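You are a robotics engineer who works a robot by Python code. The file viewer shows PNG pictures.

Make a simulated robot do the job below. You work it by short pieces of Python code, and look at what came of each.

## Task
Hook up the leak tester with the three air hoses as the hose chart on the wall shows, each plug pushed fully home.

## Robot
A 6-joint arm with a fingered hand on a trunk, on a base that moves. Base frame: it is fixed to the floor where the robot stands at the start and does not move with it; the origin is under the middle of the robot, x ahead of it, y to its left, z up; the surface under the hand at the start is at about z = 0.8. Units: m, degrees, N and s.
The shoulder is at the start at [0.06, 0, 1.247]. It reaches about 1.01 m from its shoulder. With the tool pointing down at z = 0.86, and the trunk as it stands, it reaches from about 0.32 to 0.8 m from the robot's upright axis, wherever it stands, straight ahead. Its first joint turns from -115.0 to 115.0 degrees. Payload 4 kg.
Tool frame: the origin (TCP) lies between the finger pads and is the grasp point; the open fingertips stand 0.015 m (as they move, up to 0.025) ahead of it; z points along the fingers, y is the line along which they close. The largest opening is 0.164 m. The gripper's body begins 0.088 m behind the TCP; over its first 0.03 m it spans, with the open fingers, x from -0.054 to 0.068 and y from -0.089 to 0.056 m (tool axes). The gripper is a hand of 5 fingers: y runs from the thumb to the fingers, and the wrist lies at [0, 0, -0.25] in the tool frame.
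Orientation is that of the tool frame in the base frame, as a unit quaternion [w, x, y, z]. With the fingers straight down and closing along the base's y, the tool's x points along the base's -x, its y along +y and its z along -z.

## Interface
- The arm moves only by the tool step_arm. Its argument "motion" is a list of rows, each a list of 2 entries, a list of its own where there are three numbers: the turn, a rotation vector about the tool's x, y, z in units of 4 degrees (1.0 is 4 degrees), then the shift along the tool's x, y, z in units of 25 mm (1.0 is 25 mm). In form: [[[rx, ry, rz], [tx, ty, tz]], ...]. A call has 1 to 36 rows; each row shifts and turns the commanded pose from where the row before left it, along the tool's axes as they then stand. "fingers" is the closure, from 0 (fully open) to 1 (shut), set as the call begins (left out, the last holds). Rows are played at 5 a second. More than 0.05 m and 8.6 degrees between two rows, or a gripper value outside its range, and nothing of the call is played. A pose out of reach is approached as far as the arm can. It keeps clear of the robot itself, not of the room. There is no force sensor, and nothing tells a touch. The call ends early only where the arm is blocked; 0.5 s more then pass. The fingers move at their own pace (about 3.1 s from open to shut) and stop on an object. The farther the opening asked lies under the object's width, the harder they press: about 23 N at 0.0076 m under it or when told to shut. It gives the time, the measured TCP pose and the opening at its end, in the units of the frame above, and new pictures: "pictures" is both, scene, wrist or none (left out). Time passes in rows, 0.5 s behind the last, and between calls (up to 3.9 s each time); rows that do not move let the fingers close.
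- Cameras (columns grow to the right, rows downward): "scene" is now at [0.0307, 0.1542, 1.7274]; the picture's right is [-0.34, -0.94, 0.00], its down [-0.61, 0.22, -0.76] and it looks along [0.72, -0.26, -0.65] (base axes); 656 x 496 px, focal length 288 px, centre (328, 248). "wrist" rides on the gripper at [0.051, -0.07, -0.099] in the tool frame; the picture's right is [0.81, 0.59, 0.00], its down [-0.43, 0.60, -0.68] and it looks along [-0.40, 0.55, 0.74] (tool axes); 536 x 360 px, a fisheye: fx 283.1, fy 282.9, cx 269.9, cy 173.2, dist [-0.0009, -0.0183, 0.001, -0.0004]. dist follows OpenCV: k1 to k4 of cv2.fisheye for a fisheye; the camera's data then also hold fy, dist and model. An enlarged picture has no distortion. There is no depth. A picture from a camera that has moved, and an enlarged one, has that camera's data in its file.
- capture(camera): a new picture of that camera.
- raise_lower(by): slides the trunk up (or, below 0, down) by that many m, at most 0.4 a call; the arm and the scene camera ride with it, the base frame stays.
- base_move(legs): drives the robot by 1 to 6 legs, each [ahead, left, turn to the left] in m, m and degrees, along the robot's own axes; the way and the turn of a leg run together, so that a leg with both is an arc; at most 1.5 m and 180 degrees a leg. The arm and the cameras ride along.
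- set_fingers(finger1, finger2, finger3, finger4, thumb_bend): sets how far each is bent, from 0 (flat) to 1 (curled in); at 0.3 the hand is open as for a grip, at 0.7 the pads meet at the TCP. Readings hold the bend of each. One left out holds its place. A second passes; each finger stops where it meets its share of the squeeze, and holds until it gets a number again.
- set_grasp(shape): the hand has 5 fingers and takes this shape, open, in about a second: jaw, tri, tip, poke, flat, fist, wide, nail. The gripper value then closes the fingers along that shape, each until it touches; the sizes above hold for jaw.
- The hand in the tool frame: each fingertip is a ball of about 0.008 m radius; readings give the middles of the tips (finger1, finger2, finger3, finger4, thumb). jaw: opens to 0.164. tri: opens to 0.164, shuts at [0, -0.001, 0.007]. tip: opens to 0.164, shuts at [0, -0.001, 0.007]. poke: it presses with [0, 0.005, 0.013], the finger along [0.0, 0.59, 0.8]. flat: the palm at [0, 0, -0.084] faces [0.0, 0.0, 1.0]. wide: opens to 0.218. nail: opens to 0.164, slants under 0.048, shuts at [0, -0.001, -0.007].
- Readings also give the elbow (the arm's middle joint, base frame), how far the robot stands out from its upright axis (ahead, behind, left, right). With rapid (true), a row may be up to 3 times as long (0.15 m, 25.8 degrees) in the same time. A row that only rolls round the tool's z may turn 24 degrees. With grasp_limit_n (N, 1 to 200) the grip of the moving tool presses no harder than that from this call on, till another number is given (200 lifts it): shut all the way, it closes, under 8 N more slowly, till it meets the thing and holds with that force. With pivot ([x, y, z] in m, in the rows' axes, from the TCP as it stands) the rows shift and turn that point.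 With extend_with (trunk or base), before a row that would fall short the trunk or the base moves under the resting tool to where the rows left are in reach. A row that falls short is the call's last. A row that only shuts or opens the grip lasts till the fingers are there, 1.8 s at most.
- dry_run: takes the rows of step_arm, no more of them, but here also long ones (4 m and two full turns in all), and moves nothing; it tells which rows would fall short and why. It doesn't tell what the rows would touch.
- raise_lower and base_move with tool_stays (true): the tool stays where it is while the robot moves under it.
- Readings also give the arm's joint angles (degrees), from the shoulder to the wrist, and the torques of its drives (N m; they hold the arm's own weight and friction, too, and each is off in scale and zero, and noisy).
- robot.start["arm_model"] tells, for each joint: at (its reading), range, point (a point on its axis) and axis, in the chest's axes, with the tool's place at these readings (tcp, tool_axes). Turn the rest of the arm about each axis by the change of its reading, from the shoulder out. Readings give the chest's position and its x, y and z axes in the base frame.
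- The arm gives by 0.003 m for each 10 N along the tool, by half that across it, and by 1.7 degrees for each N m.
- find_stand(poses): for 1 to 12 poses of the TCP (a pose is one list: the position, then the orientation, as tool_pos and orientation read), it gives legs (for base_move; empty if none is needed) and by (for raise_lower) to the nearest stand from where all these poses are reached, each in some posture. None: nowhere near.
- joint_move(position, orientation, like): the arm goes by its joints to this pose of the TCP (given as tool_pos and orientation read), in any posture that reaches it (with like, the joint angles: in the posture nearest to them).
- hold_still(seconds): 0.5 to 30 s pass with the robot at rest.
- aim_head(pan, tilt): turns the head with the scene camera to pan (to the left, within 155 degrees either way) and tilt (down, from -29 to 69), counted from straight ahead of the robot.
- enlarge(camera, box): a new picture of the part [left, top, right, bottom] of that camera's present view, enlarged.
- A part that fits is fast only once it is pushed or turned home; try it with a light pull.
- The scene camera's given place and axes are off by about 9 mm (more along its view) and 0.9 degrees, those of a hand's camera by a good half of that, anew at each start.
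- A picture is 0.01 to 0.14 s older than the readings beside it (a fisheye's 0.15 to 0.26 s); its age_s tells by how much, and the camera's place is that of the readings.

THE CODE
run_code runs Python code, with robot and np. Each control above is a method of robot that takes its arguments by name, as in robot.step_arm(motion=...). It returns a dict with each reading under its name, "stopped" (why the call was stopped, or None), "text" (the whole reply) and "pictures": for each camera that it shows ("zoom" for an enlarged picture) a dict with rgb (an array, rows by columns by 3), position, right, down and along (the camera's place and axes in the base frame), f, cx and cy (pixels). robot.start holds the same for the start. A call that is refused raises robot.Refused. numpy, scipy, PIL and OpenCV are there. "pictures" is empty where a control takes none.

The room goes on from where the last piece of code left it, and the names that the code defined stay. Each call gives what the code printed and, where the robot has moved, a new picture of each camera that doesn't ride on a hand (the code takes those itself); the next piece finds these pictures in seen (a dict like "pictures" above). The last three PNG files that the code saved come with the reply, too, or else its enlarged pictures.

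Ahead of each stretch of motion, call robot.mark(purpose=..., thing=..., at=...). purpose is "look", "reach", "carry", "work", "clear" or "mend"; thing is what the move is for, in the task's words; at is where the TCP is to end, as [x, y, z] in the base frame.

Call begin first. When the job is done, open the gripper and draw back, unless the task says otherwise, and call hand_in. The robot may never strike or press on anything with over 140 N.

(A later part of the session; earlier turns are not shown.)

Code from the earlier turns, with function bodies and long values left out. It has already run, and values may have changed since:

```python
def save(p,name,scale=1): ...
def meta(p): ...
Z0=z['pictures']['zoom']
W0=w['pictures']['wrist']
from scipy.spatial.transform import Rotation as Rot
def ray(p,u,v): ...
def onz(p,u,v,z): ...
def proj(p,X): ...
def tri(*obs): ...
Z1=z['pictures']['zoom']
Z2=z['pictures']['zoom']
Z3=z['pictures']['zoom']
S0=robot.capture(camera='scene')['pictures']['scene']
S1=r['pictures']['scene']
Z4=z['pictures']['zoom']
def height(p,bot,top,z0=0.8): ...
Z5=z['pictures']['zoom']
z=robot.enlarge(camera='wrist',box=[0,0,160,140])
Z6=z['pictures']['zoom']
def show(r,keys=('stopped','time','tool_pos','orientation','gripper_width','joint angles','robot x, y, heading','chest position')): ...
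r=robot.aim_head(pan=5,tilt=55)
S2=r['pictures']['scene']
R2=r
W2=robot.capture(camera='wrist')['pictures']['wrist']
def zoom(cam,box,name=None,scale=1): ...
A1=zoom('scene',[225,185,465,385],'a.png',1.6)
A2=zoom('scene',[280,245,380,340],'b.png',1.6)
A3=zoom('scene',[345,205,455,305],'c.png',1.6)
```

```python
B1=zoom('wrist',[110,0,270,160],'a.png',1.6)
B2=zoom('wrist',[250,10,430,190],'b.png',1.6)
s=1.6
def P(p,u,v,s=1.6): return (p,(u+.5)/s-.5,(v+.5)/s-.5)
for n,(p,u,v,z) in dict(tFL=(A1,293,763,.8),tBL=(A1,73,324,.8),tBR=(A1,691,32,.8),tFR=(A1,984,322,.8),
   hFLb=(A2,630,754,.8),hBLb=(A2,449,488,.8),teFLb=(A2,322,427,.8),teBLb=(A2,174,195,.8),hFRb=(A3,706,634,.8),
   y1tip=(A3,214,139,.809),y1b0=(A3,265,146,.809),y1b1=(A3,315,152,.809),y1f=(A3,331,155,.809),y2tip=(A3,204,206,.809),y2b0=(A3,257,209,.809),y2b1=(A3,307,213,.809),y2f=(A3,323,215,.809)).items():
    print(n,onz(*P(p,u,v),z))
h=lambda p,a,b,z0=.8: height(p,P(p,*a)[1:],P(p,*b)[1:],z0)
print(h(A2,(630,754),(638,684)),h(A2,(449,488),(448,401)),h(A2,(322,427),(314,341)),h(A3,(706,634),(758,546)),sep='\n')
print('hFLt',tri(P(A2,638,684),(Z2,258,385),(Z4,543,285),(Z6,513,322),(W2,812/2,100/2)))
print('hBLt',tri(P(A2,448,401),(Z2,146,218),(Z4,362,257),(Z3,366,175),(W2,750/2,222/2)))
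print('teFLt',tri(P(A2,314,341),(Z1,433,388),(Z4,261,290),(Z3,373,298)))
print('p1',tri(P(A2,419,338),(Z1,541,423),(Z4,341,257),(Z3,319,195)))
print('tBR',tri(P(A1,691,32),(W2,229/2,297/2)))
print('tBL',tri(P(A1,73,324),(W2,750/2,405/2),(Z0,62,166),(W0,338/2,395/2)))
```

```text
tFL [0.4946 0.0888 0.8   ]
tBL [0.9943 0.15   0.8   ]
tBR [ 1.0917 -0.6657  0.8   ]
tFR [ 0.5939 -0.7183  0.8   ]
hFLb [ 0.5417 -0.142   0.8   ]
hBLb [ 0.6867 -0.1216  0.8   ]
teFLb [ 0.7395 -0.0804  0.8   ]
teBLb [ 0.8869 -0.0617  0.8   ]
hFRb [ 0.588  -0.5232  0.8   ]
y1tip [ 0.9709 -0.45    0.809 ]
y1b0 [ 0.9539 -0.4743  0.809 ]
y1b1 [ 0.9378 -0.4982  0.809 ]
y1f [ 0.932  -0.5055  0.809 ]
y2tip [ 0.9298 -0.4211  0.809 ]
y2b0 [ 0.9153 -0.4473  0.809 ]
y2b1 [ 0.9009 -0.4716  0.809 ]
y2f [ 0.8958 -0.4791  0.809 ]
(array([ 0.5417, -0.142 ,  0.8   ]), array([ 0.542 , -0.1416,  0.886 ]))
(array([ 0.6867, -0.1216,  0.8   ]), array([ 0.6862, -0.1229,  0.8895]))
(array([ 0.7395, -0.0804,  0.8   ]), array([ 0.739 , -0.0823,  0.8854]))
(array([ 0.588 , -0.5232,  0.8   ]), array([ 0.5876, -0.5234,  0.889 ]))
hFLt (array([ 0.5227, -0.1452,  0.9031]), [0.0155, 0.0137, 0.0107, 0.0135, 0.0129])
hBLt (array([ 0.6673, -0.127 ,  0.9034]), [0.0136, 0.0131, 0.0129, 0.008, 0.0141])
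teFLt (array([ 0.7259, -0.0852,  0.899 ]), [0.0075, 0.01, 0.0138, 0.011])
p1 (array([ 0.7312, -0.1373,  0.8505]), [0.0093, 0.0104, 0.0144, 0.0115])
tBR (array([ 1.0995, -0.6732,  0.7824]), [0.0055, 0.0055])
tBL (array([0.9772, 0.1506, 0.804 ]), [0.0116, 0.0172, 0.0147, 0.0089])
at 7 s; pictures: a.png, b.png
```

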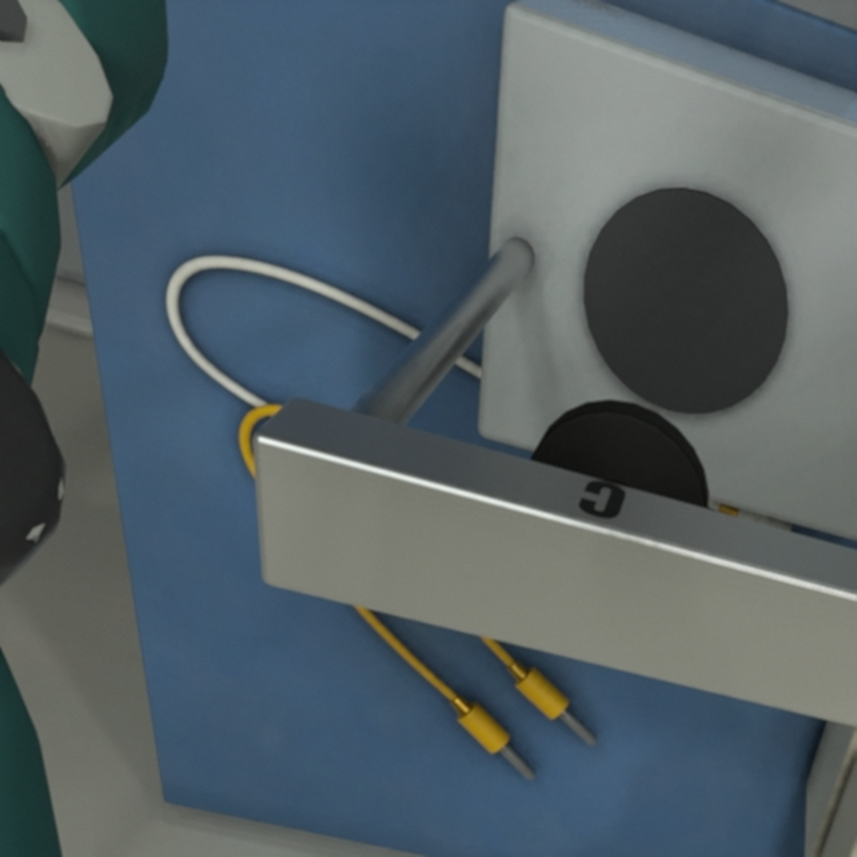

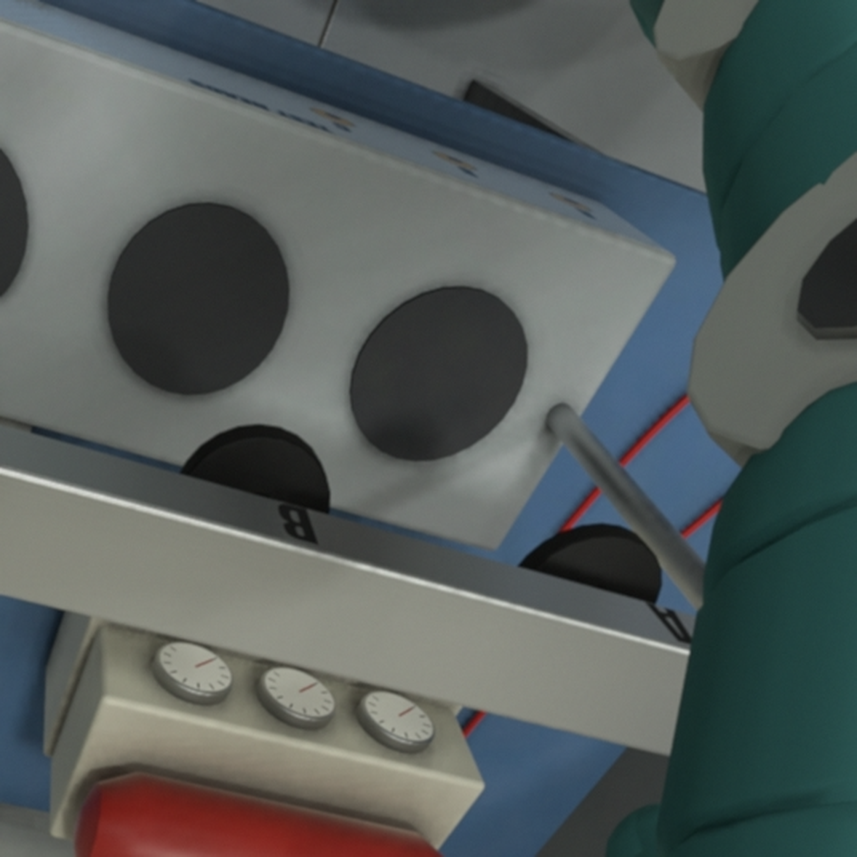

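```python
from scipy.optimize import least_squares
OBS=[]  # (point, viewid, pic,u,v)
def add(name,*L):
    for vid,p,u,v,s in L: OBS.append((name,vid,p,(u+.5)/s-.5,(v+.5)/s-.5))
add('tFL',('s0',Z0,196,472,1),('s2',A1,293,763,1.6),('s1',S1,155,408,1))
add('tBL',('s0',Z0,62,166,1),('s2',A1,73,324,1.6),('w0',W0,338,395,2),('w2',W2,750,405,2))
add('tBR',('s2',A1,691,32,1.6),('w2',B1,164,800,1.6))
add('tFR',('s2',A3,1010,487,1.6),('s1',S1,246,210,1))
add('hFLt',('s2',A2,638,684,1.6),('s0',Z2,258,385,1),('s1',Z4,543,285,1),('w0',Z6,513,322,1),('w2',B2,675,262,1.6))
add('hBLt',('s2',A2,448,401,1.6),('s0',Z2,146,218,1),('s1',Z4,362,257,1),('w0',Z3,366,175,1),('w2',B2,496,548,1.6))
add('hFRt',('s2',A3,758,546,1.6),('w2',B1,508,6,1.6))
add('hBRt',('s2',A3,556,327,1.6),('w2',B1,480,435,1.6))
add('hFLb',('s2',A2,630,754,1.6),('s0',Z2,249,460,1),('s1',Z4,585,331,1))
add('hBLb',('s2',A2,449,488,1.6),('s0',Z2,141,305,1),('s1',Z4,411,306,1))
add('teFLt',('s2',A2,314,341,1.6),('s0',Z1,433,388,1),('s1',Z4,261,290,1),('w0',Z3,373,298,1))
add('teFLb',('s2',A2,322,427,1.6),('s0',Z2,62,261,1),('s1',Z4,325,339,1),('w0',Z3,419,240,1))
add('p1',('s2',A2,419,338,1.6),('s0',Z1,541,423,1),('s1',Z4,341,257,1),('w0',Z3,319,195,1))
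add('p2',('s2',A2,530,277,1.6),('s0',Z2,198,176,1))
add('pA',('s2',A2,700,688,1.6),('s0',Z2,297,410,1),('w2',B2,570,202,1.6))
add('pB',('s2',A2,815,614,1.6),('s0',Z2,374,374,1),('w2',B2,455,161,1.6))
add('pC',('s2',A2,927,544,1.6),('s0',Z2,447,340,1),('w2',B2,331,116,1.6))
add('dA',('s2',A2,691,446,1.6),('w2',B2,439,373,1.6),('s0',Z2,299,253,1))
add('dB',('s2',A2,914,315,1.6),('w2',B2,199,298,1.6),('s0',Z2,441,192,1),('w0',Z6,236,160,1))
add('dC',('s2',A3,537,500,1.6),('w2',B1,686,300,1.6))
add('g1',('s2',A2,370,183,1.6),('s0',Z1,507,236,1),('s1',Z4,233,197,1),('w2',B2,398,715,1.6))
add('g2',('s2',A2,488,122,1.6),('w2',B2,298,691,1.6))
add('g3',('s2',A2,602,63,1.6),('w2',B2,194,667,1.6))
add('r1tip',('s0',Z1,126,190,1),('w0',Z3,317,488,1),('s2',A1,213,280,1.6))
add('r2tip',('s0',Z1,205,174,1),('w0',Z3,274,458,1),('s2',A2,70,58,1.6))
add('r1f',('s0',Z1,153,283,1),('w0',Z3,369,454,1),('s2',A2,29,189,1.6),('s1',Z4,55,376,1))
add('r2f',('w0',Z3,327,420,1),('s2',A2,108,164,1.6),('s1',Z4,100,331,1))
add('y1tip',('s2',A3,214,139,1.6),('w2',B1,533,777,1.6))
add('y2tip',('s2',A3,204,206,1.6),('w2',B1,595,743,1.6))
add('y1f',('s2',A3,331,155,1.6),('w2',B1,455,700,1.6))
add('y2f',('s2',A3,323,215,1.6),('w2',B1,513,666,1.6))
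add('barFLt',('s2',A2,593,284,1.6)) ; OBS.pop()
add('barFRt',('s2',A3,836,141,1.6),('w2',B1,255,438,1.6))
add('barBRt',('s2',A3,776,85,1.6),('w2',B1,263,583,1.6))
add('barFRb',('s2',A3,824,176,1.6),('w2',B1,291,399,1.6))
add('upFLt',('s2',A2,260,180,1.6),('w2',B2,483,787,1.6),('w0',Z3,273,411,1))
add('upFRt',('s2',A3,122,283,1.6),('w2',B2,82,708,1.6)); OBS.pop();OBS.pop()
VIEW={'s0':('scene',(0,0)),'s1':('scene',(0,0)),'s2':('scene',(.149,-.11)),'w0':('wrist',(0,0)),'w2':('wrist',(.149,-.11))}
def corrected(p,m,b=None,c=(0,0)):
    R=np.array([p['right'],p['down'],p['along']]).T
    U,_,Vt=np.linalg.svd(R);R=U@Vt
    pos=np.array(p['position'])+R@m[:3]; R=R@Rot.from_rotvec(m[3:]).as_matrix()
    if b is not None:
        Q=Rot.from_rotvec(b[3:]).as_matrix(); c=np.array([c[0],c[1],pos[2]]); pos=c+Q@(pos-c)+b[:3]; R=Q@R
    q=dict(p); q.update(position=pos,right=R[:,0],down=R[:,1],along=R[:,2]); return q
def BA(flat=('tFL','tBL','tBR','tFR','hFLb','hBLb','teFLb')):
    names=sorted({o[0] for o in OBS}); vids=sorted(VIEW)
    X0=np.array([tri(*[(o[2],o[3],o[4]) for o in OBS if o[0]==n])[0] for n in names])
    X0[:,2]=np.clip(X0[:,2],.8,1.2)
    nv=len(vids)
    def unpack(x): return dict(scene=x[:6],wrist=x[6:12]),dict(zip(vids,x[13:13+6*nv].reshape(-1,6))),dict(zip(names,x[13+6*nv:].reshape(-1,3))),x[12]
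    def f(x):
        M,B,X,zt=unpack(x); r=[]; cache={}
        for n,vid,p,u,v in OBS:
            if id(p) not in cache: cache[id(p)]=corrected(p,M[VIEW[vid][0]],B[vid],VIEW[vid][1])
            sg=1.5 if p['f']>400 else 0.8
            r+=list((proj(cache[id(p)],X[n])-[u,v])/sg)
        r+=list(M['scene']/([.007]*3+[.012]*3))+list(M['wrist']/([.004]*3+[.007]*3))
        for vid in vids: r+=list(B[vid]/([.0015]*3+[.002,.002,.003]))
        r+=[(X[n][2]-zt)/.001 for n in flat]
        return np.array(r)
    x0=np.r_[np.zeros(12),.8,np.zeros(6*nv),X0.ravel()]
    s=least_squares(f,x0,loss='soft_l1',x_scale=0.01); M,B,X,zt=unpack(s.x)
    res=s.fun[:2*len(OBS)].reshape(-1,2)
    print('rms',np.sqrt((res**2).mean()),'table z',zt,[(o[0],o[1],rr.round(1)) for o,rr in zip(OBS,res) if np.abs(rr).max()>2.5])
    return M,B,X,zt
M,B,X,zt=BA()
print({k:(v[:3]*1000,np.degrees(v[3:])) for k,v in M.items()})
print({k:(v[:3]*1000,np.degrees(v[3:])) for k,v in B.items()})
d=X['hFLt']-X['hFRt']; ang=np.arctan2(-d[0],d[1]); print('ang',np.degrees(ang), np.degrees(np.arctan2(-(X['g1']-X['g3'])[0],(X['g1']-X['g3'])[1])))
RT=Rot.from_euler('z',ang).as_matrix()
for n in X: print(n,X[n],RT.T@X[n])
```

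```text
rms 0.8527048120697402 table z 0.8065230850137279 [('tFL', 's1', array([-4.1,  1.9])), ('hFLt', 'w0', array([-7.4,  1.8])), ('hBLb', 's0', array([-0.4, -2.8])), ('hBLb', 's1', array([3.7, 1.2]))]
{'scene': (array([  2.8807,   0.6055, -12.782 ]), array([-0.65  ,  0.1854, -0.8195])), 'wrist': (array([-2.3407, -0.4625,  2.8752]), array([-0.4624,  0.4654,  0.4929]))}
{'s0': (array([ 0.1815,  0.0589, -0.0638]), array([-0.0292,  0.0127,  0.0365])), 's1': (array([ 0.2936, -0.374 ,  0.3295]), array([-0.0096, -0.0304, -0.0187])), 's2': (array([-1.0714, -0.0613,  0.0314]), array([0.0013, 0.0357, 0.013 ])), 'w0': (array([ 1.6347,  0.0374, -1.6082]), array([0.0428, 0.0092, 0.0337])), 'w2': (array([-0.7939,  0.3361,  0.9581]), array([ 0.0129,  0.0147, -0.0332]))}
ang 7.853693823395409 7.893265274238168
barBRt [ 0.6608 -0.5105  1.1369] [ 0.5849 -0.5961  1.1369]
barFRb [ 0.6239 -0.5137  1.1194] [ 0.5479 -0.5941  1.1194]
barFRt [ 0.6267 -0.5146  1.1372] [ 0.5505 -0.5955  1.1372]
dA [ 0.5999 -0.2075  0.8995] [ 0.5659 -0.2875  0.8995]
dB [ 0.6159 -0.3241  0.8997] [ 0.5659 -0.4052  0.8997]
dC [ 0.6316 -0.4415  0.8987] [ 0.5653 -0.5237  0.8987]
g1 [ 0.7557 -0.1271  0.9315] [ 0.7312 -0.2292  0.9315]
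g2 [ 0.7644 -0.1863  0.9305] [ 0.7318 -0.289   0.9305]
g3 [ 0.7721 -0.2459  0.9311] [ 0.7313 -0.3491  0.9311]
hBLb [ 0.6622 -0.1218  0.8066] [ 0.6394 -0.2111  0.8066]
hBLt [ 0.6622 -0.122   0.8964] [ 0.6393 -0.2113  0.8964]
hBRt [ 0.7141 -0.5041  0.8998] [ 0.6385 -0.597   0.8998]
hFLb [ 0.519  -0.1432  0.8067] [ 0.4945 -0.2128  0.8067]
hFLt [ 0.5179 -0.142   0.894 ] [ 0.4937 -0.2114  0.894 ]
hFRt [ 0.5707 -0.5248  0.8955] [ 0.4937 -0.5978  0.8955]
p1 [ 0.72   -0.1324  0.8448] [ 0.6952 -0.2295  0.8448]
p2 [ 0.7285 -0.1918  0.8437] [ 0.6955 -0.2895  0.8437]
pA [ 0.5215 -0.1754  0.8454] [ 0.4926 -0.2451  0.8454]
pB [ 0.5296 -0.2349  0.8461] [ 0.4926 -0.305   0.8461]
pC [ 0.538  -0.2948  0.8448] [ 0.4927 -0.3656  0.8448]
r1f [0.8846 0.0054 0.8172] [ 0.877  -0.1156  0.8172]
r1tip [0.9528 0.0024 0.8155] [ 0.9442 -0.1278  0.8155]
r2f [ 0.8833 -0.0342  0.8155] [ 0.8703 -0.1546  0.8155]
r2tip [ 0.9502 -0.0377  0.8168] [ 0.9361 -0.1672  0.8168]
tBL [0.9628 0.1512 0.8063] [0.9744 0.0182 0.8063]
tBR [ 1.0673 -0.6553  0.8066] [ 0.9678 -0.795   0.8066]
tFL [0.4679 0.0855 0.8064] [0.4752 0.0208 0.8064]
tFR [ 0.5754 -0.7227  0.8065] [ 0.4713 -0.7945  0.8065]
teFLb [ 0.7149 -0.0797  0.8065] [ 0.6973 -0.1767  0.8065]
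teFLt [ 0.7148 -0.08    0.8938] [ 0.6972 -0.177   0.8938]
upFLt [ 0.7582 -0.0789  0.9662] [ 0.7403 -0.1818  0.9662]
y1f [ 0.9058 -0.4976  0.8223] [ 0.8293 -0.6167  0.8223]
y1tip [ 0.9456 -0.4437  0.8184] [ 0.8761 -0.5688  0.8184]
y2f [ 0.8699 -0.4719  0.8226] [ 0.7972 -0.5863  0.8226]
y2tip [ 0.9047 -0.4155  0.8191] [ 0.8394 -0.5352  0.8191]
at 7 s; pictures: none, as the robot has not moved
```

```python
H1=zoom('scene',[395,130,515,255],'a.png',1.6)
H2=zoom('scene',[430,60,640,220],'b.png',1.6)
H3=zoom('scene',[270,215,360,300],'c.png',1.6)
print(robot.start['arm_model']['point']); print(R2['elbow'],R2['fingertips'],R2['stands out'],R2['trunk travel left (down, up)'])
print(R2['text'])
```

```text
[[0.0588, -0.0008, -0.0996], [0.0587, -0.0009, 0.0004], [0.0748, -0.0024, 0.105], [0.151, -0.0093, 0.343], [0.2812, -0.0207, 0.3089], [0.5149, -0.0412, 0.1657], [0.515, -0.0412, 0.0957]]
[0.2716, -0.1941, 1.7105] [[0.0847, -0.0281, 0.0067], [0.0533, 0.0736, 0.0072], [-0.0526, 0.073, 0.0069], [-0.0846, -0.0283, 0.0075], [0.0005, -0.0898, 0.0074]] [0.614, 0.346, 0.313, 0.315] [-0.894, 0.096]
time: 7.3
tool_pos: [0.575, -0.4015, 1.28]
orientation: [0.0, 0.257, 0.966, 0.0]
gripper_width: 0.164
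shape: jaw
bend: [0.3, 0.3, 0.3, 0.3, 0.3]
fingertips: [[0.0847, -0.0281, 0.0067], [0.0533, 0.0736, 0.0072], [-0.0526, 0.073, 0.0069], [-0.0846, -0.0283, 0.0075], [0.0005, -0.0898, 0.0074]]
joint angles: [5.0, 8.9, 0.0, 112.5, -0.1, 58.7, -95.0]
joint torques: [1.28, -14.85, 2.12, -10.21, 0.09, 0.16, -0.26]
elbow: [0.2716, -0.1941, 1.7105]
trunk travel left (down, up): [-0.894, 0.096]
robot x, y, heading: [0.1492, -0.1104, -29.8]
stands out: [0.614, 0.346, 0.313, 0.315]
chest position: [0.1475, -0.1105, 1.366]
chest axes: [[0.8674, -0.4975, -0.0011], [0.4975, 0.8674, -0.0007], [0.0013, 0.0001, 1.0]]
head pan, tilt: [4.9, 54.9]
at 7 s; pictures: a.png, b.png, c.png
```

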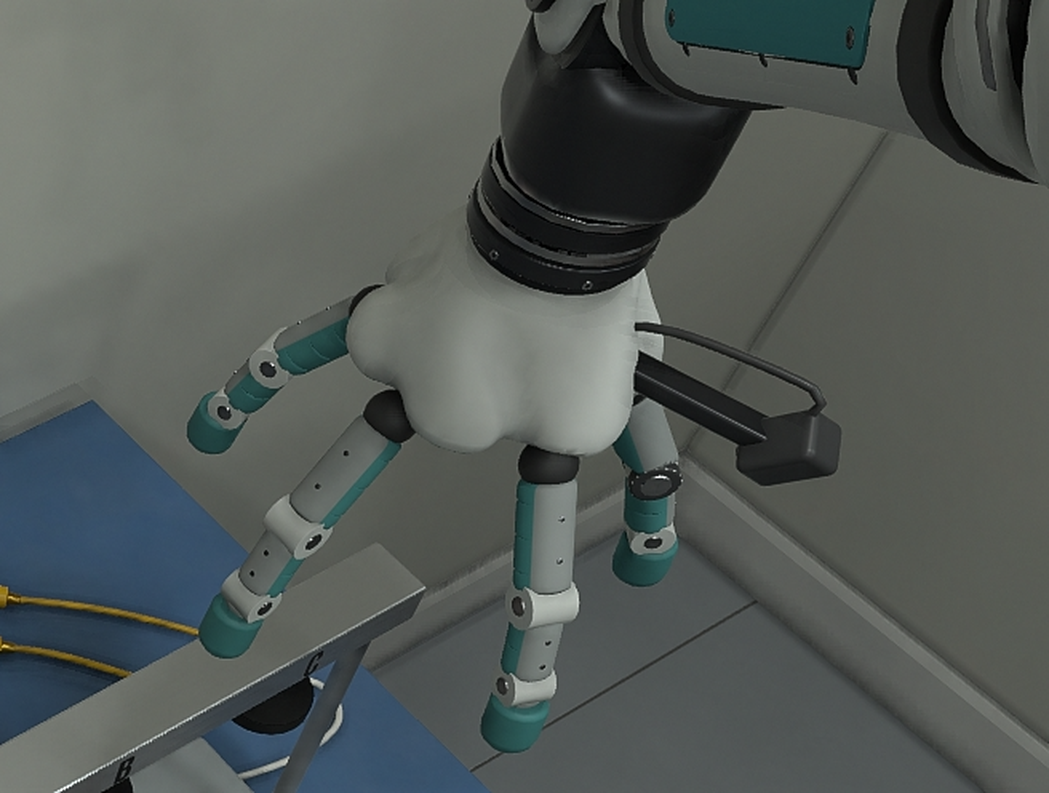

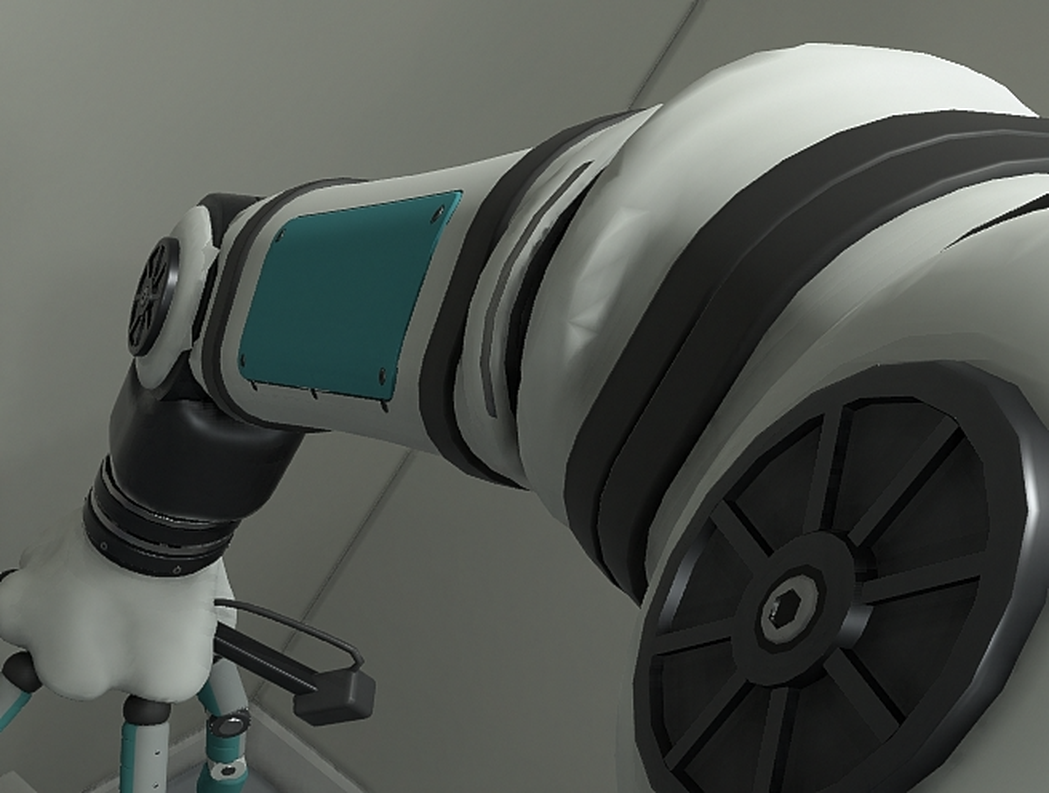

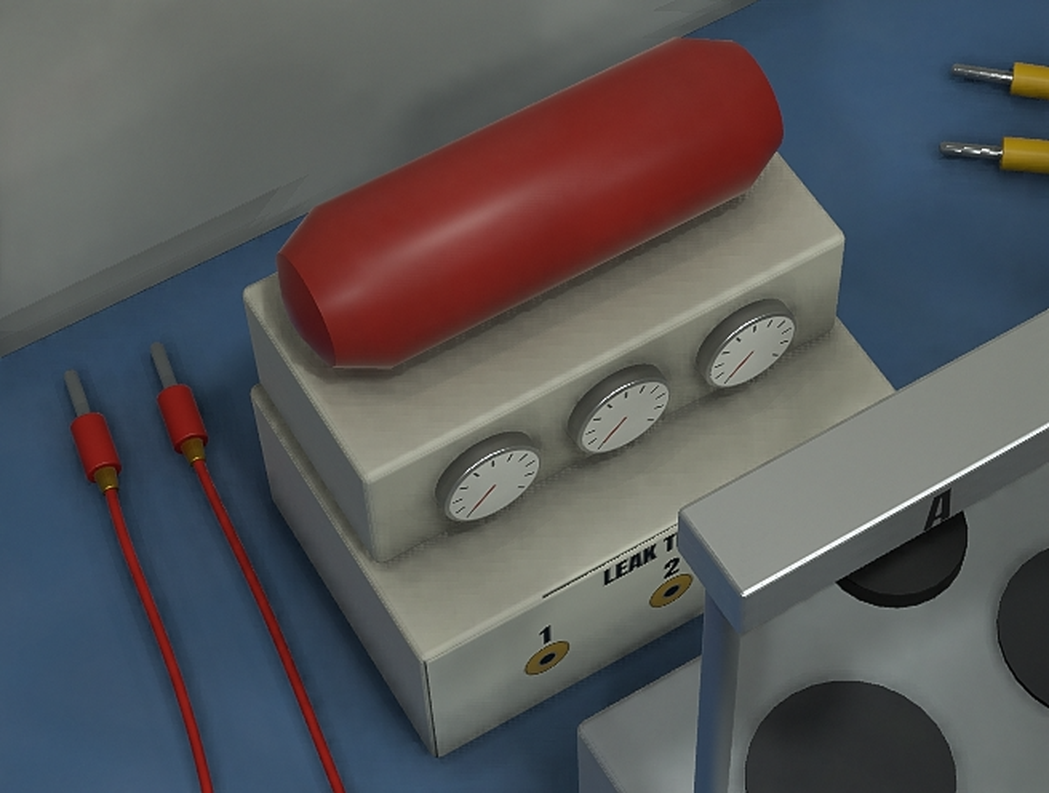

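```python
AM=robot.start['arm_model']; q0=np.array(AM['at']); AP=np.array(AM['point']); AA=np.array(AM['axis']); RNG=np.array(AM['range'])
TCP0=np.array(AM['tcp']); TA0=np.array(AM['tool_axes']).T
U_,_,V_=np.linalg.svd(TA0);TA0=U_@V_
MOV=[0,1,3,4,5,6]
def fk(q,chest):
    cp,cR=chest; R=np.eye(3);t=np.zeros(3);pts=[];axs=[]
    for i in range(7):
        pts.append(cp+cR@(R@AP[i]+t)); 
        if i==2: axs.append(np.zeros(3)); continue
        a=AA[i]/np.linalg.norm(AA[i]); axs.append(cR@R@a)
        Ri=Rot.from_rotvec(a*np.radians(q[i]-q0[i])).as_matrix()
        t=t+R@(AP[i]-Ri@AP[i]); R=R@Ri
    return cp+cR@(R@TCP0+t),cR@R@TA0,np.array(pts),np.array(axs)
def ik(p,R,chest,qs):
    q=np.array(qs,float)
    for it in range(60):
        pp,RR,pts,axs=fk(q,chest)
        e=np.r_[p-pp,0.3*Rot.from_matrix(R@RR.T).as_rotvec()]
        if np.linalg.norm(e)<2e-5: break
        J=np.array([np.r_[np.cross(axs[i],pp-pts[i]),0.3*axs[i]] for i in MOV]).T
        dq=np.degrees(J.T@np.linalg.solve(J@J.T+1e-5*np.eye(6),e)); dq*=min(1,15/np.abs(dq).max())
        q[MOV]+=dq; q=np.clip(q,RNG[:,0],RNG[:,1])
    return q,np.linalg.norm(e)
def chest_of(r):
    a=np.array(r['chest axes']).T; U,_,V=np.linalg.svd(a); return np.array(r['chest position']),U@V
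def mkchest(x,y,hd,z): return np.array([x,y,z]),Rot.from_euler('z',hd,degrees=True).as_matrix()
def pose_of(r):
    w,x,y,z=r['orientation']; return np.array(r['tool_pos']),Rot.from_quat([x,y,z,w]).as_matrix()
def quat(R): x,y,z,w=Rot.from_matrix(R).as_quat(); return [w,x,y,z]
T=lambda u,v,z: RT@np.array([u,v,z]); toT=lambda X: RT.T@np.array(X)
print(fk(R2['joint angles'],chest_of(R2))[0],R2['tool_pos'])
cS=lambda p: corrected(p,M['scene']); cW=lambda p: corrected(p,M['wrist'])
def onu(p,u,v,uu):
    o,d=ray(p,u,v);o=toT(o);d=toT(d);return o+d*(uu-o[0])/d[0]
print('pads',[onu(cS(A2),*P(A2,*uv)[1:],0.566) for uv in [(736,240),(736,293)]], toT(tri(P(cS(A2),736,243),P(cW(B2),592,585))[0]))
print('padB',toT(tri(P(cS(A3),416,403),P(cW(B2),255,488))[0]))
print('post',toT(onz(*P(cS(A2),562,525),0.896)),toT(onz(*P(cS(A3),640,438),0.896)))
print('bar L',toT(onz(*P(cS(A2),593,284),1.137)),toT(onz(*P(cS(A2),540,207),1.137)))
print('upper',[toT(onz(*P(cS(H3),*uv),0.966)) for uv in [(368,476),(843,236),(245,292)]])
print('tank',toT(tri(P(cS(H3),303,305),(cW(W2),728/2,405/2))[0]),toT(onz(*P(cS(H3),303,305),0.995)),toT(onz(*P(cS(H3),765,95),0.995)))
print('hooks',toT(tri((cS(S0),248,139),(cS(S2),197,144))[0]),toT(tri((cS(S0),414,114),(cS(S2),403,77))[0]))
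print('cab',toT(tri((cS(S0),211,199),(cS(S2),156,276))[0]),toT(tri((cS(S0),187,135),(cS(S2),113,144))[0]))
print('white loop',[toT(onz(*P(cW(B1),*uv),0.81)) for uv in [(265,405),(172,300),(215,262),(350,298),(480,373),(728,510)]])
print('white plug',[toT(onz(cS(Z2),*uv,0.815)) for uv in [(332,110),(366,102),(398,95),(410,92),(470,72)]])
print('yellow loop',[toT(onz(*P(cW(B1),*uv),0.81)) for uv in [(278,410),(245,435),(255,475),(358,607),(487,638)]])
print('red',[toT(onz(*P(cS(A1),*uv),0.81)) for uv in [(232,330),(265,430),(285,560),(345,662),(378,600),(330,460),(270,318)]])
```

```text
[ 0.5736 -0.4024  1.2814] [0.575, -0.4015, 1.28]
pads [array([ 0.566 , -0.2892,  1.0788]), array([ 0.566 , -0.2942,  1.0335])] [ 0.5635 -0.2871  1.0825]
padB [ 0.5641 -0.4069  1.0819]
post [ 0.5688 -0.223   0.896 ] [ 0.5691 -0.5913  0.896 ]
bar L [ 0.5534 -0.2165  1.137 ] [ 0.5871 -0.2174  1.137 ]
upper [array([ 0.7433, -0.1821,  0.966 ]), array([ 0.7411, -0.3971,  0.966 ]), array([ 0.8424, -0.1817,  0.966 ])]
tank [ 0.796  -0.1875  1.0053] [ 0.8059 -0.191   0.995 ] [ 0.7989 -0.3964  0.995 ]
hooks [ 0.9028 -0.0389  1.4172] [ 0.913  -0.6763  1.4083]
cab [0.5862 0.1235 1.4297] [0.9771 0.1198 1.4301]
white loop [array([ 0.6928, -0.7164,  0.81  ]), array([ 0.6556, -0.7543,  0.81  ]), array([ 0.6336, -0.734 ,  0.81  ]), array([ 0.6321, -0.6761,  0.81  ]), array([ 0.6488, -0.6169,  0.81  ]), array([ 0.682 , -0.4885,  0.81  ])]
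white plug [array([ 0.7285, -0.4349,  0.815 ]), array([ 0.7235, -0.4644,  0.815 ]), array([ 0.7183, -0.4922,  0.815 ]), array([ 0.7167, -0.5029,  0.815 ]), array([ 0.7131, -0.5609,  0.815 ])]
yellow loop [array([ 0.6935, -0.7105,  0.81  ]), array([ 0.7107, -0.7268,  0.81  ]), array([ 0.7304, -0.7234,  0.81  ]), array([ 0.7924, -0.6738,  0.81  ]), array([ 0.7924, -0.6041,  0.81  ])]
red [array([ 0.8803, -0.118 ,  0.81  ]), array([ 0.7608, -0.0957,  0.81  ]), array([ 0.6344, -0.0524,  0.81  ]), array([ 0.5258, -0.0548,  0.81  ]), array([ 0.5575, -0.1062,  0.81  ]), array([ 0.6993, -0.1346,  0.81  ]), array([ 0.8725, -0.1579,  0.81  ])]
at 7 s; pictures: none, as the robot has not moved
```

```python
ZT=0.8065
def world(dt=(0,0),dh=(0,0)):
    W={}
    def box(n,lo,hi,d=(0,0)): W[n]=('box',np.array(lo)+[*d,0],np.array(hi)+[*d,0])
    def cyl(n,c,r,z0,z1,d=(0,0)): W[n]=('cyl',np.array(c)+d,r,z0,z1)
    box('table',[.473,-.795,ZT-.03],[.972,.02,ZT])
    box('head',[.4935,-.598,ZT],[.6393,-.211,.897],dh)
    box('bar',[.55,-.597,1.118],[.587,-.215,1.138],dh)
    cyl('postL',[.568,-.223],.007,.89,1.12,dh);cyl('postR',[.568,-.591],.007,.89,1.12,dh)
    for n,v in zip('ABC',[-.2875,-.405,-.523]): cyl('pad'+n,[.565,v],.031,1.068,1.118,dh)
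    box('tlow',[.697,-.402,ZT],[.847,-.177,.895],dt)
    box('tup',[.742,-.397,.89],[.843,-.182,.967],dt)
    box('gauges',[.731,-.37,.91],[.745,-.208,.952],dt)
    box('tank',[.768,-.397,.96],[.835,-.187,1.035],dt)
    box('wall',[.985,-2,0],[1.2,2,2.5]); box('hooks',[.89,-.72,1.37],[1.0,.03,1.48])
    box('cab',[.55,.115,0],[1.0,.6,1.44])
    return W
def sdf(o,Pn):
    if o[0]=='box':
        c=(o[1]+o[2])/2;h=(o[2]-o[1])/2;q=np.abs(Pn-c)-h
    else:
        q=np.c_[np.linalg.norm(Pn[:,:2]-o[1],axis=1)-o[2],np.abs(Pn[:,2]-(o[3]+o[4])/2)-(o[4]-o[3])/2]
    return np.linalg.norm(np.maximum(q,0),axis=1)+np.minimum(q.max(1),0)
FAZ=np.radians([-18,54,126,198,-90])
def finger_pts(i,tip,bow=0.012):
    e=np.array([np.cos(FAZ[i]),np.sin(FAZ[i]),0]);k=0.044*e+[0,0,-0.092];tip=np.array(tip)
    d=tip-k;L=np.linalg.norm(d);n=e-(e@d)*d/L**2;n/=np.linalg.norm(n)
    bow=max(0.004,0.45*np.sqrt(max(0.108**2-L**2,0)))
    return [(k+d*s+n*bow*4*s*(1-s)*0.9,0.0095 if s<.95 else .0085) for s in np.linspace(0,1,9)]
SHUT=[[0.008,-0.002,0.007],[0.005,0.006,0.007],[-0.005,0.006,0.007],[-0.008,-0.002,0.007],[0,-0.008,0.007]]
OPEN=robot.start['fingertips']
def hand_spheres(tips,fp=None):
    S=[]
    for i,t in enumerate(tips): S+=[('f%d'%(i+1),c,r) for c,r in (fp or finger_pts)(i,t)]
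    for a in np.radians(np.arange(-18,342,36)):
        for z in(-.103,-.12): S.append(('palm',np.array([.039*np.cos(a),.039*np.sin(a),z]),.018))
    S+=[('flange',np.array([0,0,z]),.034) for z in(-.14,-.16)]+[('wrist',np.array([0,0,z]),.044) for z in(-.19,-.22,-.25)]
    S+=[('cam',np.array([.056,-.077,-.107]),.021),('cam',np.array([.04,-.055,-.115]),.012)]
    return S
def clear(p,R,tips,chest=None,qs=None,W=None,n=4,fp=None):
    S=hand_spheres(tips,fp); names=[s[0] for s in S]; C=np.array([p+R@s[1] for s in S]); r=np.array([s[2] for s in S]); q=None;err=0
    if chest is not None:
        q,err=ik(p,R,chest,qs); _,_,pts,_=fk(q,chest)
        ex=[('fore',pts[5]+(pts[4]-pts[5])*s,.044+.012*s) for s in np.linspace(0,1,9)]+[('elbow',pts[3],.08),('elbow',(pts[3]+pts[4])/2,.07)]+[('upper',pts[1]+(pts[3]-pts[1])*s,.065) for s in np.linspace(0,1,7)]
        names+=[e[0] for e in ex];C=np.r_[C,[e[1] for e in ex]];r=np.r_[r,[e[2] for e in ex]]
    Ct=C@RT; out={}
    for k,o in (W or WORLD).items():
        d=sdf(o,Ct)-r
        for nm in set(names):
            out[nm+'/'+k]=min(dd for dd,x in zip(d,names) if x==nm)
    return q,err,[(k,round(v*1000)) for k,v in sorted(out.items(),key=lambda kv:kv[1])[:n]]
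WORLD=world()
RD=np.diag([-1.,1,-1])
def Rt(az=0,tilt=0,roll=0,side=0):
    # table frame: az about z, tilt: fingers point toward +u(az), roll about tool z
    return RT@Rot.from_euler('z',az,degrees=True).as_matrix()@Rot.from_euler('x',side,degrees=True).as_matrix()@Rot.from_euler('y',-tilt,degrees=True).as_matrix()@RD@Rot.from_euler('z',roll,degrees=True).as_matrix()
ch=chest_of(R2); q=R2['joint angles']
Rp=Rt(roll=162)
print('cam az',toT(Rp@[.051,-.07,0]))
for pos in [(0.675,-.289,1.15),(0.672,-.289,1.0),(0.668,-.289,.89),(0.675,-.289,.89),(0.70,-.289,.89)]:
    q,e,c=clear(T(*pos),Rp,SHUT,ch,[-25,30,0,90,0,60,70]); print(pos,q.round(0),round(e,4),c)
Rp=Rt(roll=-54)
print('cam az',toT(Rp@[.051,-.07,0]))
for pos in [(0.675,-.289,1.15),(0.672,-.289,1.0),(0.668,-.289,.89),(0.675,-.289,.89),(0.70,-.289,.89)]:
    q,e,c=clear(T(*pos),Rp,SHUT,ch,[-25,30,0,90,0,60,-150]); print(pos,q.round(0),round(e,4),c)
```

```text
cam az [0.0269 0.0823 0.    ]
(0.675, -0.289, 1.15) [-24.  28.   0. 107.  -0.  45.  58.] 0.0 [('f4/bar', 60), ('f4/padA', 62), ('f3/padA', 72), ('f5/padA', 72)]
(0.672, -0.289, 1.0) [-24.  46.   0. 105.  -0.  29.  58.] 0.0 [('palm/padA', 19), ('f4/padA', 23), ('palm/bar', 28), ('f4/bar', 39)]
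(0.668, -0.289, 0.89) [-24.  61.   0.  98.  -0.  21.  58.] 0.0 [('f4/head', 0), ('f1/tlow', 4), ('f2/tlow', 5), ('f3/head', 13)]
(0.675, -0.289, 0.89) [-24.  61.   0.  97.  -0.  22.  58.] 0.0 [('f1/tlow', -1), ('f2/tlow', -1), ('f4/head', 5), ('f1/gauges', 13)]
(0.7, -0.289, 0.89) [-24.  63.   0.  92.  -0.  25.  59.] 0.0 [('f1/tlow', -18), ('f2/tlow', -18), ('f1/gauges', -10), ('f2/gauges', -10)]
cam az [ 0.0267 -0.0824  0.    ]
(0.675, -0.289, 1.15) [ -24.   28.    0.  107.   -0.   45. -158.] 0.0 [('f2/bar', 60), ('f2/padA', 63), ('f1/padA', 72), ('f3/padA', 73)]
(0.672, -0.289, 1.0) [ -24.   46.    0.  105.   -0.   29. -158.] 0.0 [('palm/padA', 19), ('f2/padA', 23), ('palm/bar', 28), ('f2/bar', 39)]
(0.668, -0.289, 0.89) [ -24.   61.    0.   99.   -0.   21. -158.] 0.0 [('f2/head', 0), ('f5/tlow', 5), ('f4/tlow', 5), ('f1/head', 13)]
(0.675, -0.289, 0.89) [ -24.   61.    0.   97.   -0.   22. -158.] 0.0 [('f5/tlow', -1), ('f4/tlow', -1), ('f2/head', 5), ('f4/gauges', 13)]
(0.7, -0.289, 0.89) [ -24.   63.    0.   92.   -0.   25. -157.] 0.0 [('f5/tlow', -18), ('f4/tlow', -18), ('f4/gauges', -10), ('f5/gauges', -10)]
at 7 s; pictures: none, as the robot has not moved
```

```python
from scipy.spatial.transform import Slerp
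CMD=[*pose_of(R2)]; LAST=R2
def plan(wps,v=0.035,w=7.5,start=None,blend=True,minrows=2):
    # wps: list of (pos,R); returns list of poses, one per row
    pts=[tuple(start or CMD)]+[(np.array(p,float),R) for p,R in wps]
    d=[max(np.linalg.norm(b[0]-a[0])/v,np.degrees(Rot.from_matrix(b[1]@a[1].T).magnitude())/w,1e-4) for a,b in zip(pts,pts[1:])]
    S=np.r_[0,np.cumsum(d)]; sl=Slerp(S,Rot.from_matrix([p[1] for p in pts])); PP=np.array([p[0] for p in pts])
    tot=S[-1]; ramp=min(2.0,tot*0.5); n=max(minrows,int(np.ceil(tot+ramp)))
    t=np.linspace(0,1,n*20+1); a=min(.5,max(ramp,1)/n); vel=np.minimum(1,np.minimum(t,1-t)/a); s=np.r_[0,np.cumsum((vel[1:]+vel[:-1])/2)]; s=s/s[-1]*tot
    Pf=np.c_[[np.interp(s,S,PP[:,k]) for k in range(3)]].T
    out=[]
    for i in range(1,n+1):
        j=i*20; k=min(15,len(s)-1-j) if blend and len(pts)>2 else 0
        out.append((Pf[j-k:j+k+1].mean(0),sl(min(s[j],tot)).as_matrix()))
    return out
def rows_of(poses,start=None):
    p,R=start or CMD; rows=[]
    for p2,R2_ in poses:
        rows.append([(np.degrees(Rot.from_matrix(R.T@R2_).as_rotvec())/4).tolist(),(R.T@(p2-p)/0.025).tolist()]); p,R=p2,R2_
    return rows
def check(poses,tips,W=None,chest=None,qs=None,fp=None,n=3):
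    q=qs if qs is not None else LAST['joint angles']; ch=chest or chest_of(LAST); worst={}; me=0; Q=[]
    for i,(p,R) in enumerate(poses):
        q,e,c=clear(p,R,tips(i) if callable(tips) else tips,ch,q,W,n=6,fp=fp); me=max(me,e); Q.append(q)
        for k,dv in c:
            if k not in worst or dv<worst[k][0]: worst[k]=(dv,i)
    Q=np.array(Q)
    print(len(poses),'rows, ikerr',round(me,4),'qend',q.round(0),'qmin',Q.min(0).round(0),'qmax',Q.max(0).round(0),sorted(worst.items(),key=lambda kv:kv[1])[:n])
    return q
def report(r):
    p,R=pose_of(r)
    print('t',r['time'],'stop',r['stopped'],'T',toT(p),'err(mm,T)',(toT(p-CMD[0])*1000).round(1),'rot',np.degrees(toT(Rot.from_matrix(R@CMD[1].T).as_rotvec())).round(1),'w',r['gripper_width'],'q',r['joint angles'],'tau',r['joint torques'])
def play(poses,**kw):
    global LAST
    pics=kw.pop('pictures',None)
    for i in range(0,len(poses),36):
        seg=poses[i:i+36]; k=dict(kw)
        if pics and i+36>=len(poses): k['pictures']=pics
        r=robot.step_arm(motion=rows_of(seg),**k); CMD[:]=seg[-1]; LAST=r; kw.pop('fingers',None)
        report(r)
        if r['stopped']: print(r['text']); CMD[:]=pose_of(r); break
    return r
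def go(wps,v=0.035,w=7.5,blend=True,minrows=2,**kw): return play(plan(wps,v,w,blend=blend,minrows=minrows),**kw)
Rp=Rt(roll=162)
ps=plan([(T(.66,-.30,1.25),Rt(roll=140)),(T(.672,-.289,1.17),Rp)],v=0.03,w=8.4)
check(ps,OPEN)
print([np.round(np.r_[a,b],2).tolist() for a,b in rows_of(ps)][:30:4])
```

```text
17 rows, ikerr 0.0 qend [-24.  26.   0. 107.  -0.  47.  58.] qmin [-24.   9.   0. 107.  -0.  47. -92.] qmax [  4.  26.   0. 113.  -0.  58.  58.] [('f4/bar', (16, 16)), ('f4/padA', (36, 16)), ('f3/bar', (54, 16))]
[[0.0, 0.0, 0.52, -0.01, 0.22, 0.03], [0.0, 0.0, 2.09, 0.29, 0.68, 0.1], [0.0, 0.0, 2.09, 0.62, 0.41, 0.1], [0.0, 0.0, 2.09, 0.7, 0.0, 0.19], [0.0, 0.0, 0.5, 0.07, -0.03, 0.35]]
at 7 s; pictures: none, as the robot has not moved
```

```python
robot.mark(purpose='reach',thing='leak tester (to slide it back for room at its ports)',at=T(.672,-.289,.89).tolist())
r=play(ps,fingers=1.0,pictures='both'); print(r['fingertips'],r['bend'])
W3=r['pictures']['wrist']; save(W3,'a.png',2); S3=r['pictures']['scene']; R3=r
def zat(cam,X,half,name=None,scale=1.6):
    p=robot.capture(camera=cam)['pictures'][cam]; c=proj(cS(p) if cam=='scene' else cW(p),X)
    hx=half*(1.3226 if cam=='scene' else 1); H,Wd=p['rgb'].shape[:2]
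    c=np.clip(c,[hx,half],[Wd-hx,H-half])
    return zoom(cam,[c[0]-hx,c[1]-half,c[0]+hx,c[1]+half],name,scale)
H4=zat('scene',CMD[0]+[0,0,.06],55,'b.png')
```

```text
t 11.9 stop None T [ 0.672  -0.2893  1.173 ] err(mm,T) [-0.  -0.3  3. ] rot [-0.   0.2 -0.2] w 0.0465 q [-23.6, 25.1, 0.0, 107.6, -0.1, 47.4, 58.1] tau [1.11, -18.82, 2.05, -9.51, 0.15, 0.23, -0.26]
[[0.0278, -0.0086, 0.0065], [0.0185, 0.0264, 0.0066], [-0.0189, 0.0269, 0.0065], [-0.0281, -0.01, 0.0074], [0.0004, -0.0332, 0.0068]] [0.59, 0.58, 0.58, 0.59, 0.58]
at 13 s; pictures: scene, a.png, b.png
```

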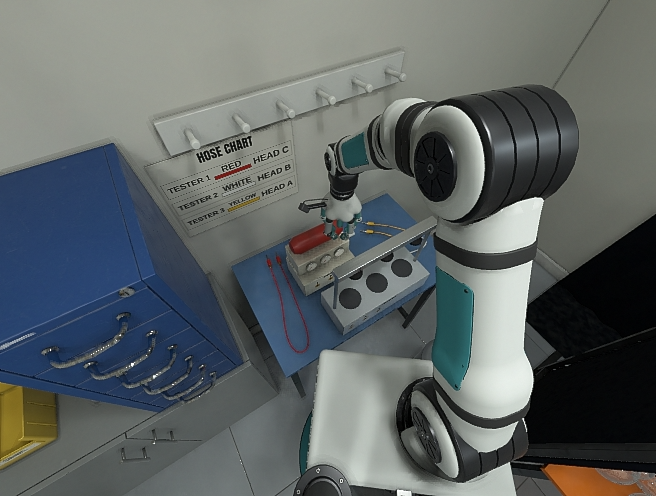

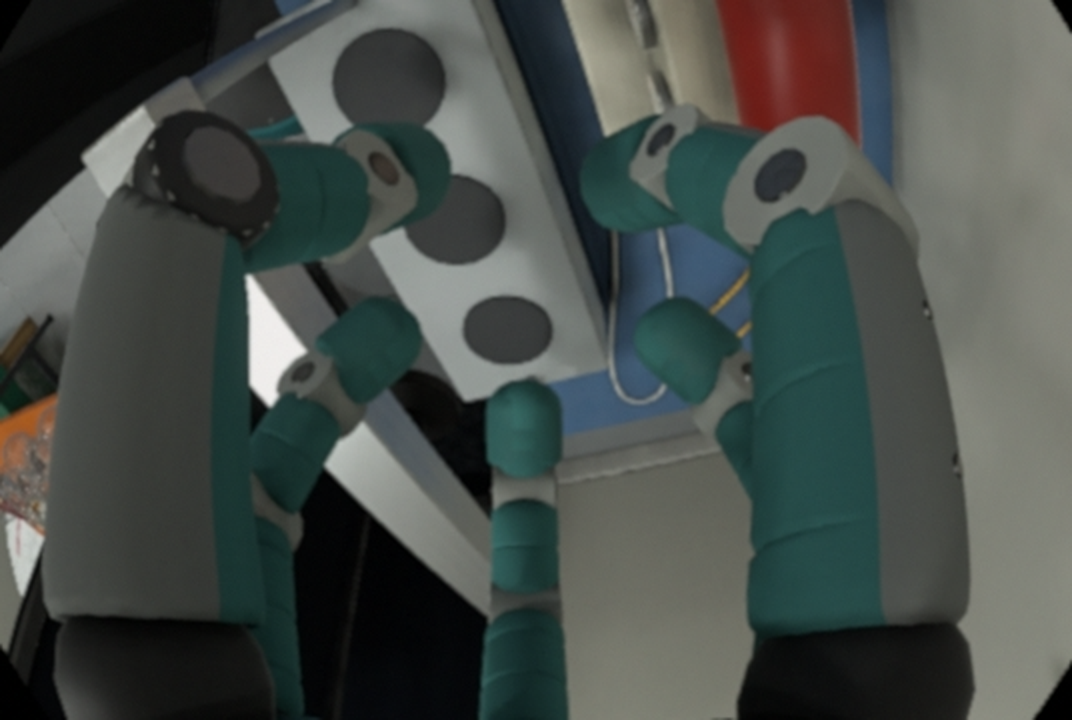

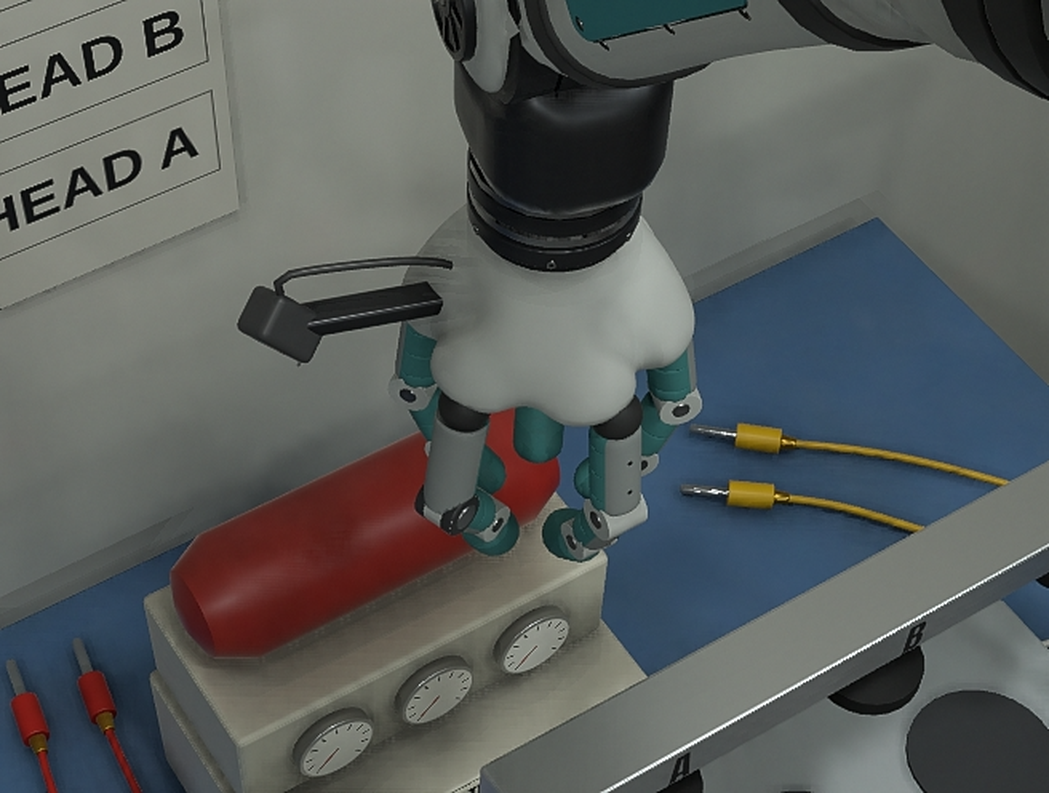

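```python
r=robot.capture(camera='wrist'); W3=r['pictures']['wrist']; save(W3,'a.png',2); print(r['text'])
H4=zat('scene',CMD[0]+[0,0,.05],35,'b.png')
H5=zoom('wrist',[230,0,450,220],'c.png',1.6)
```

```text
taken
at 13 s; pictures: a.png, b.png, c.png
```

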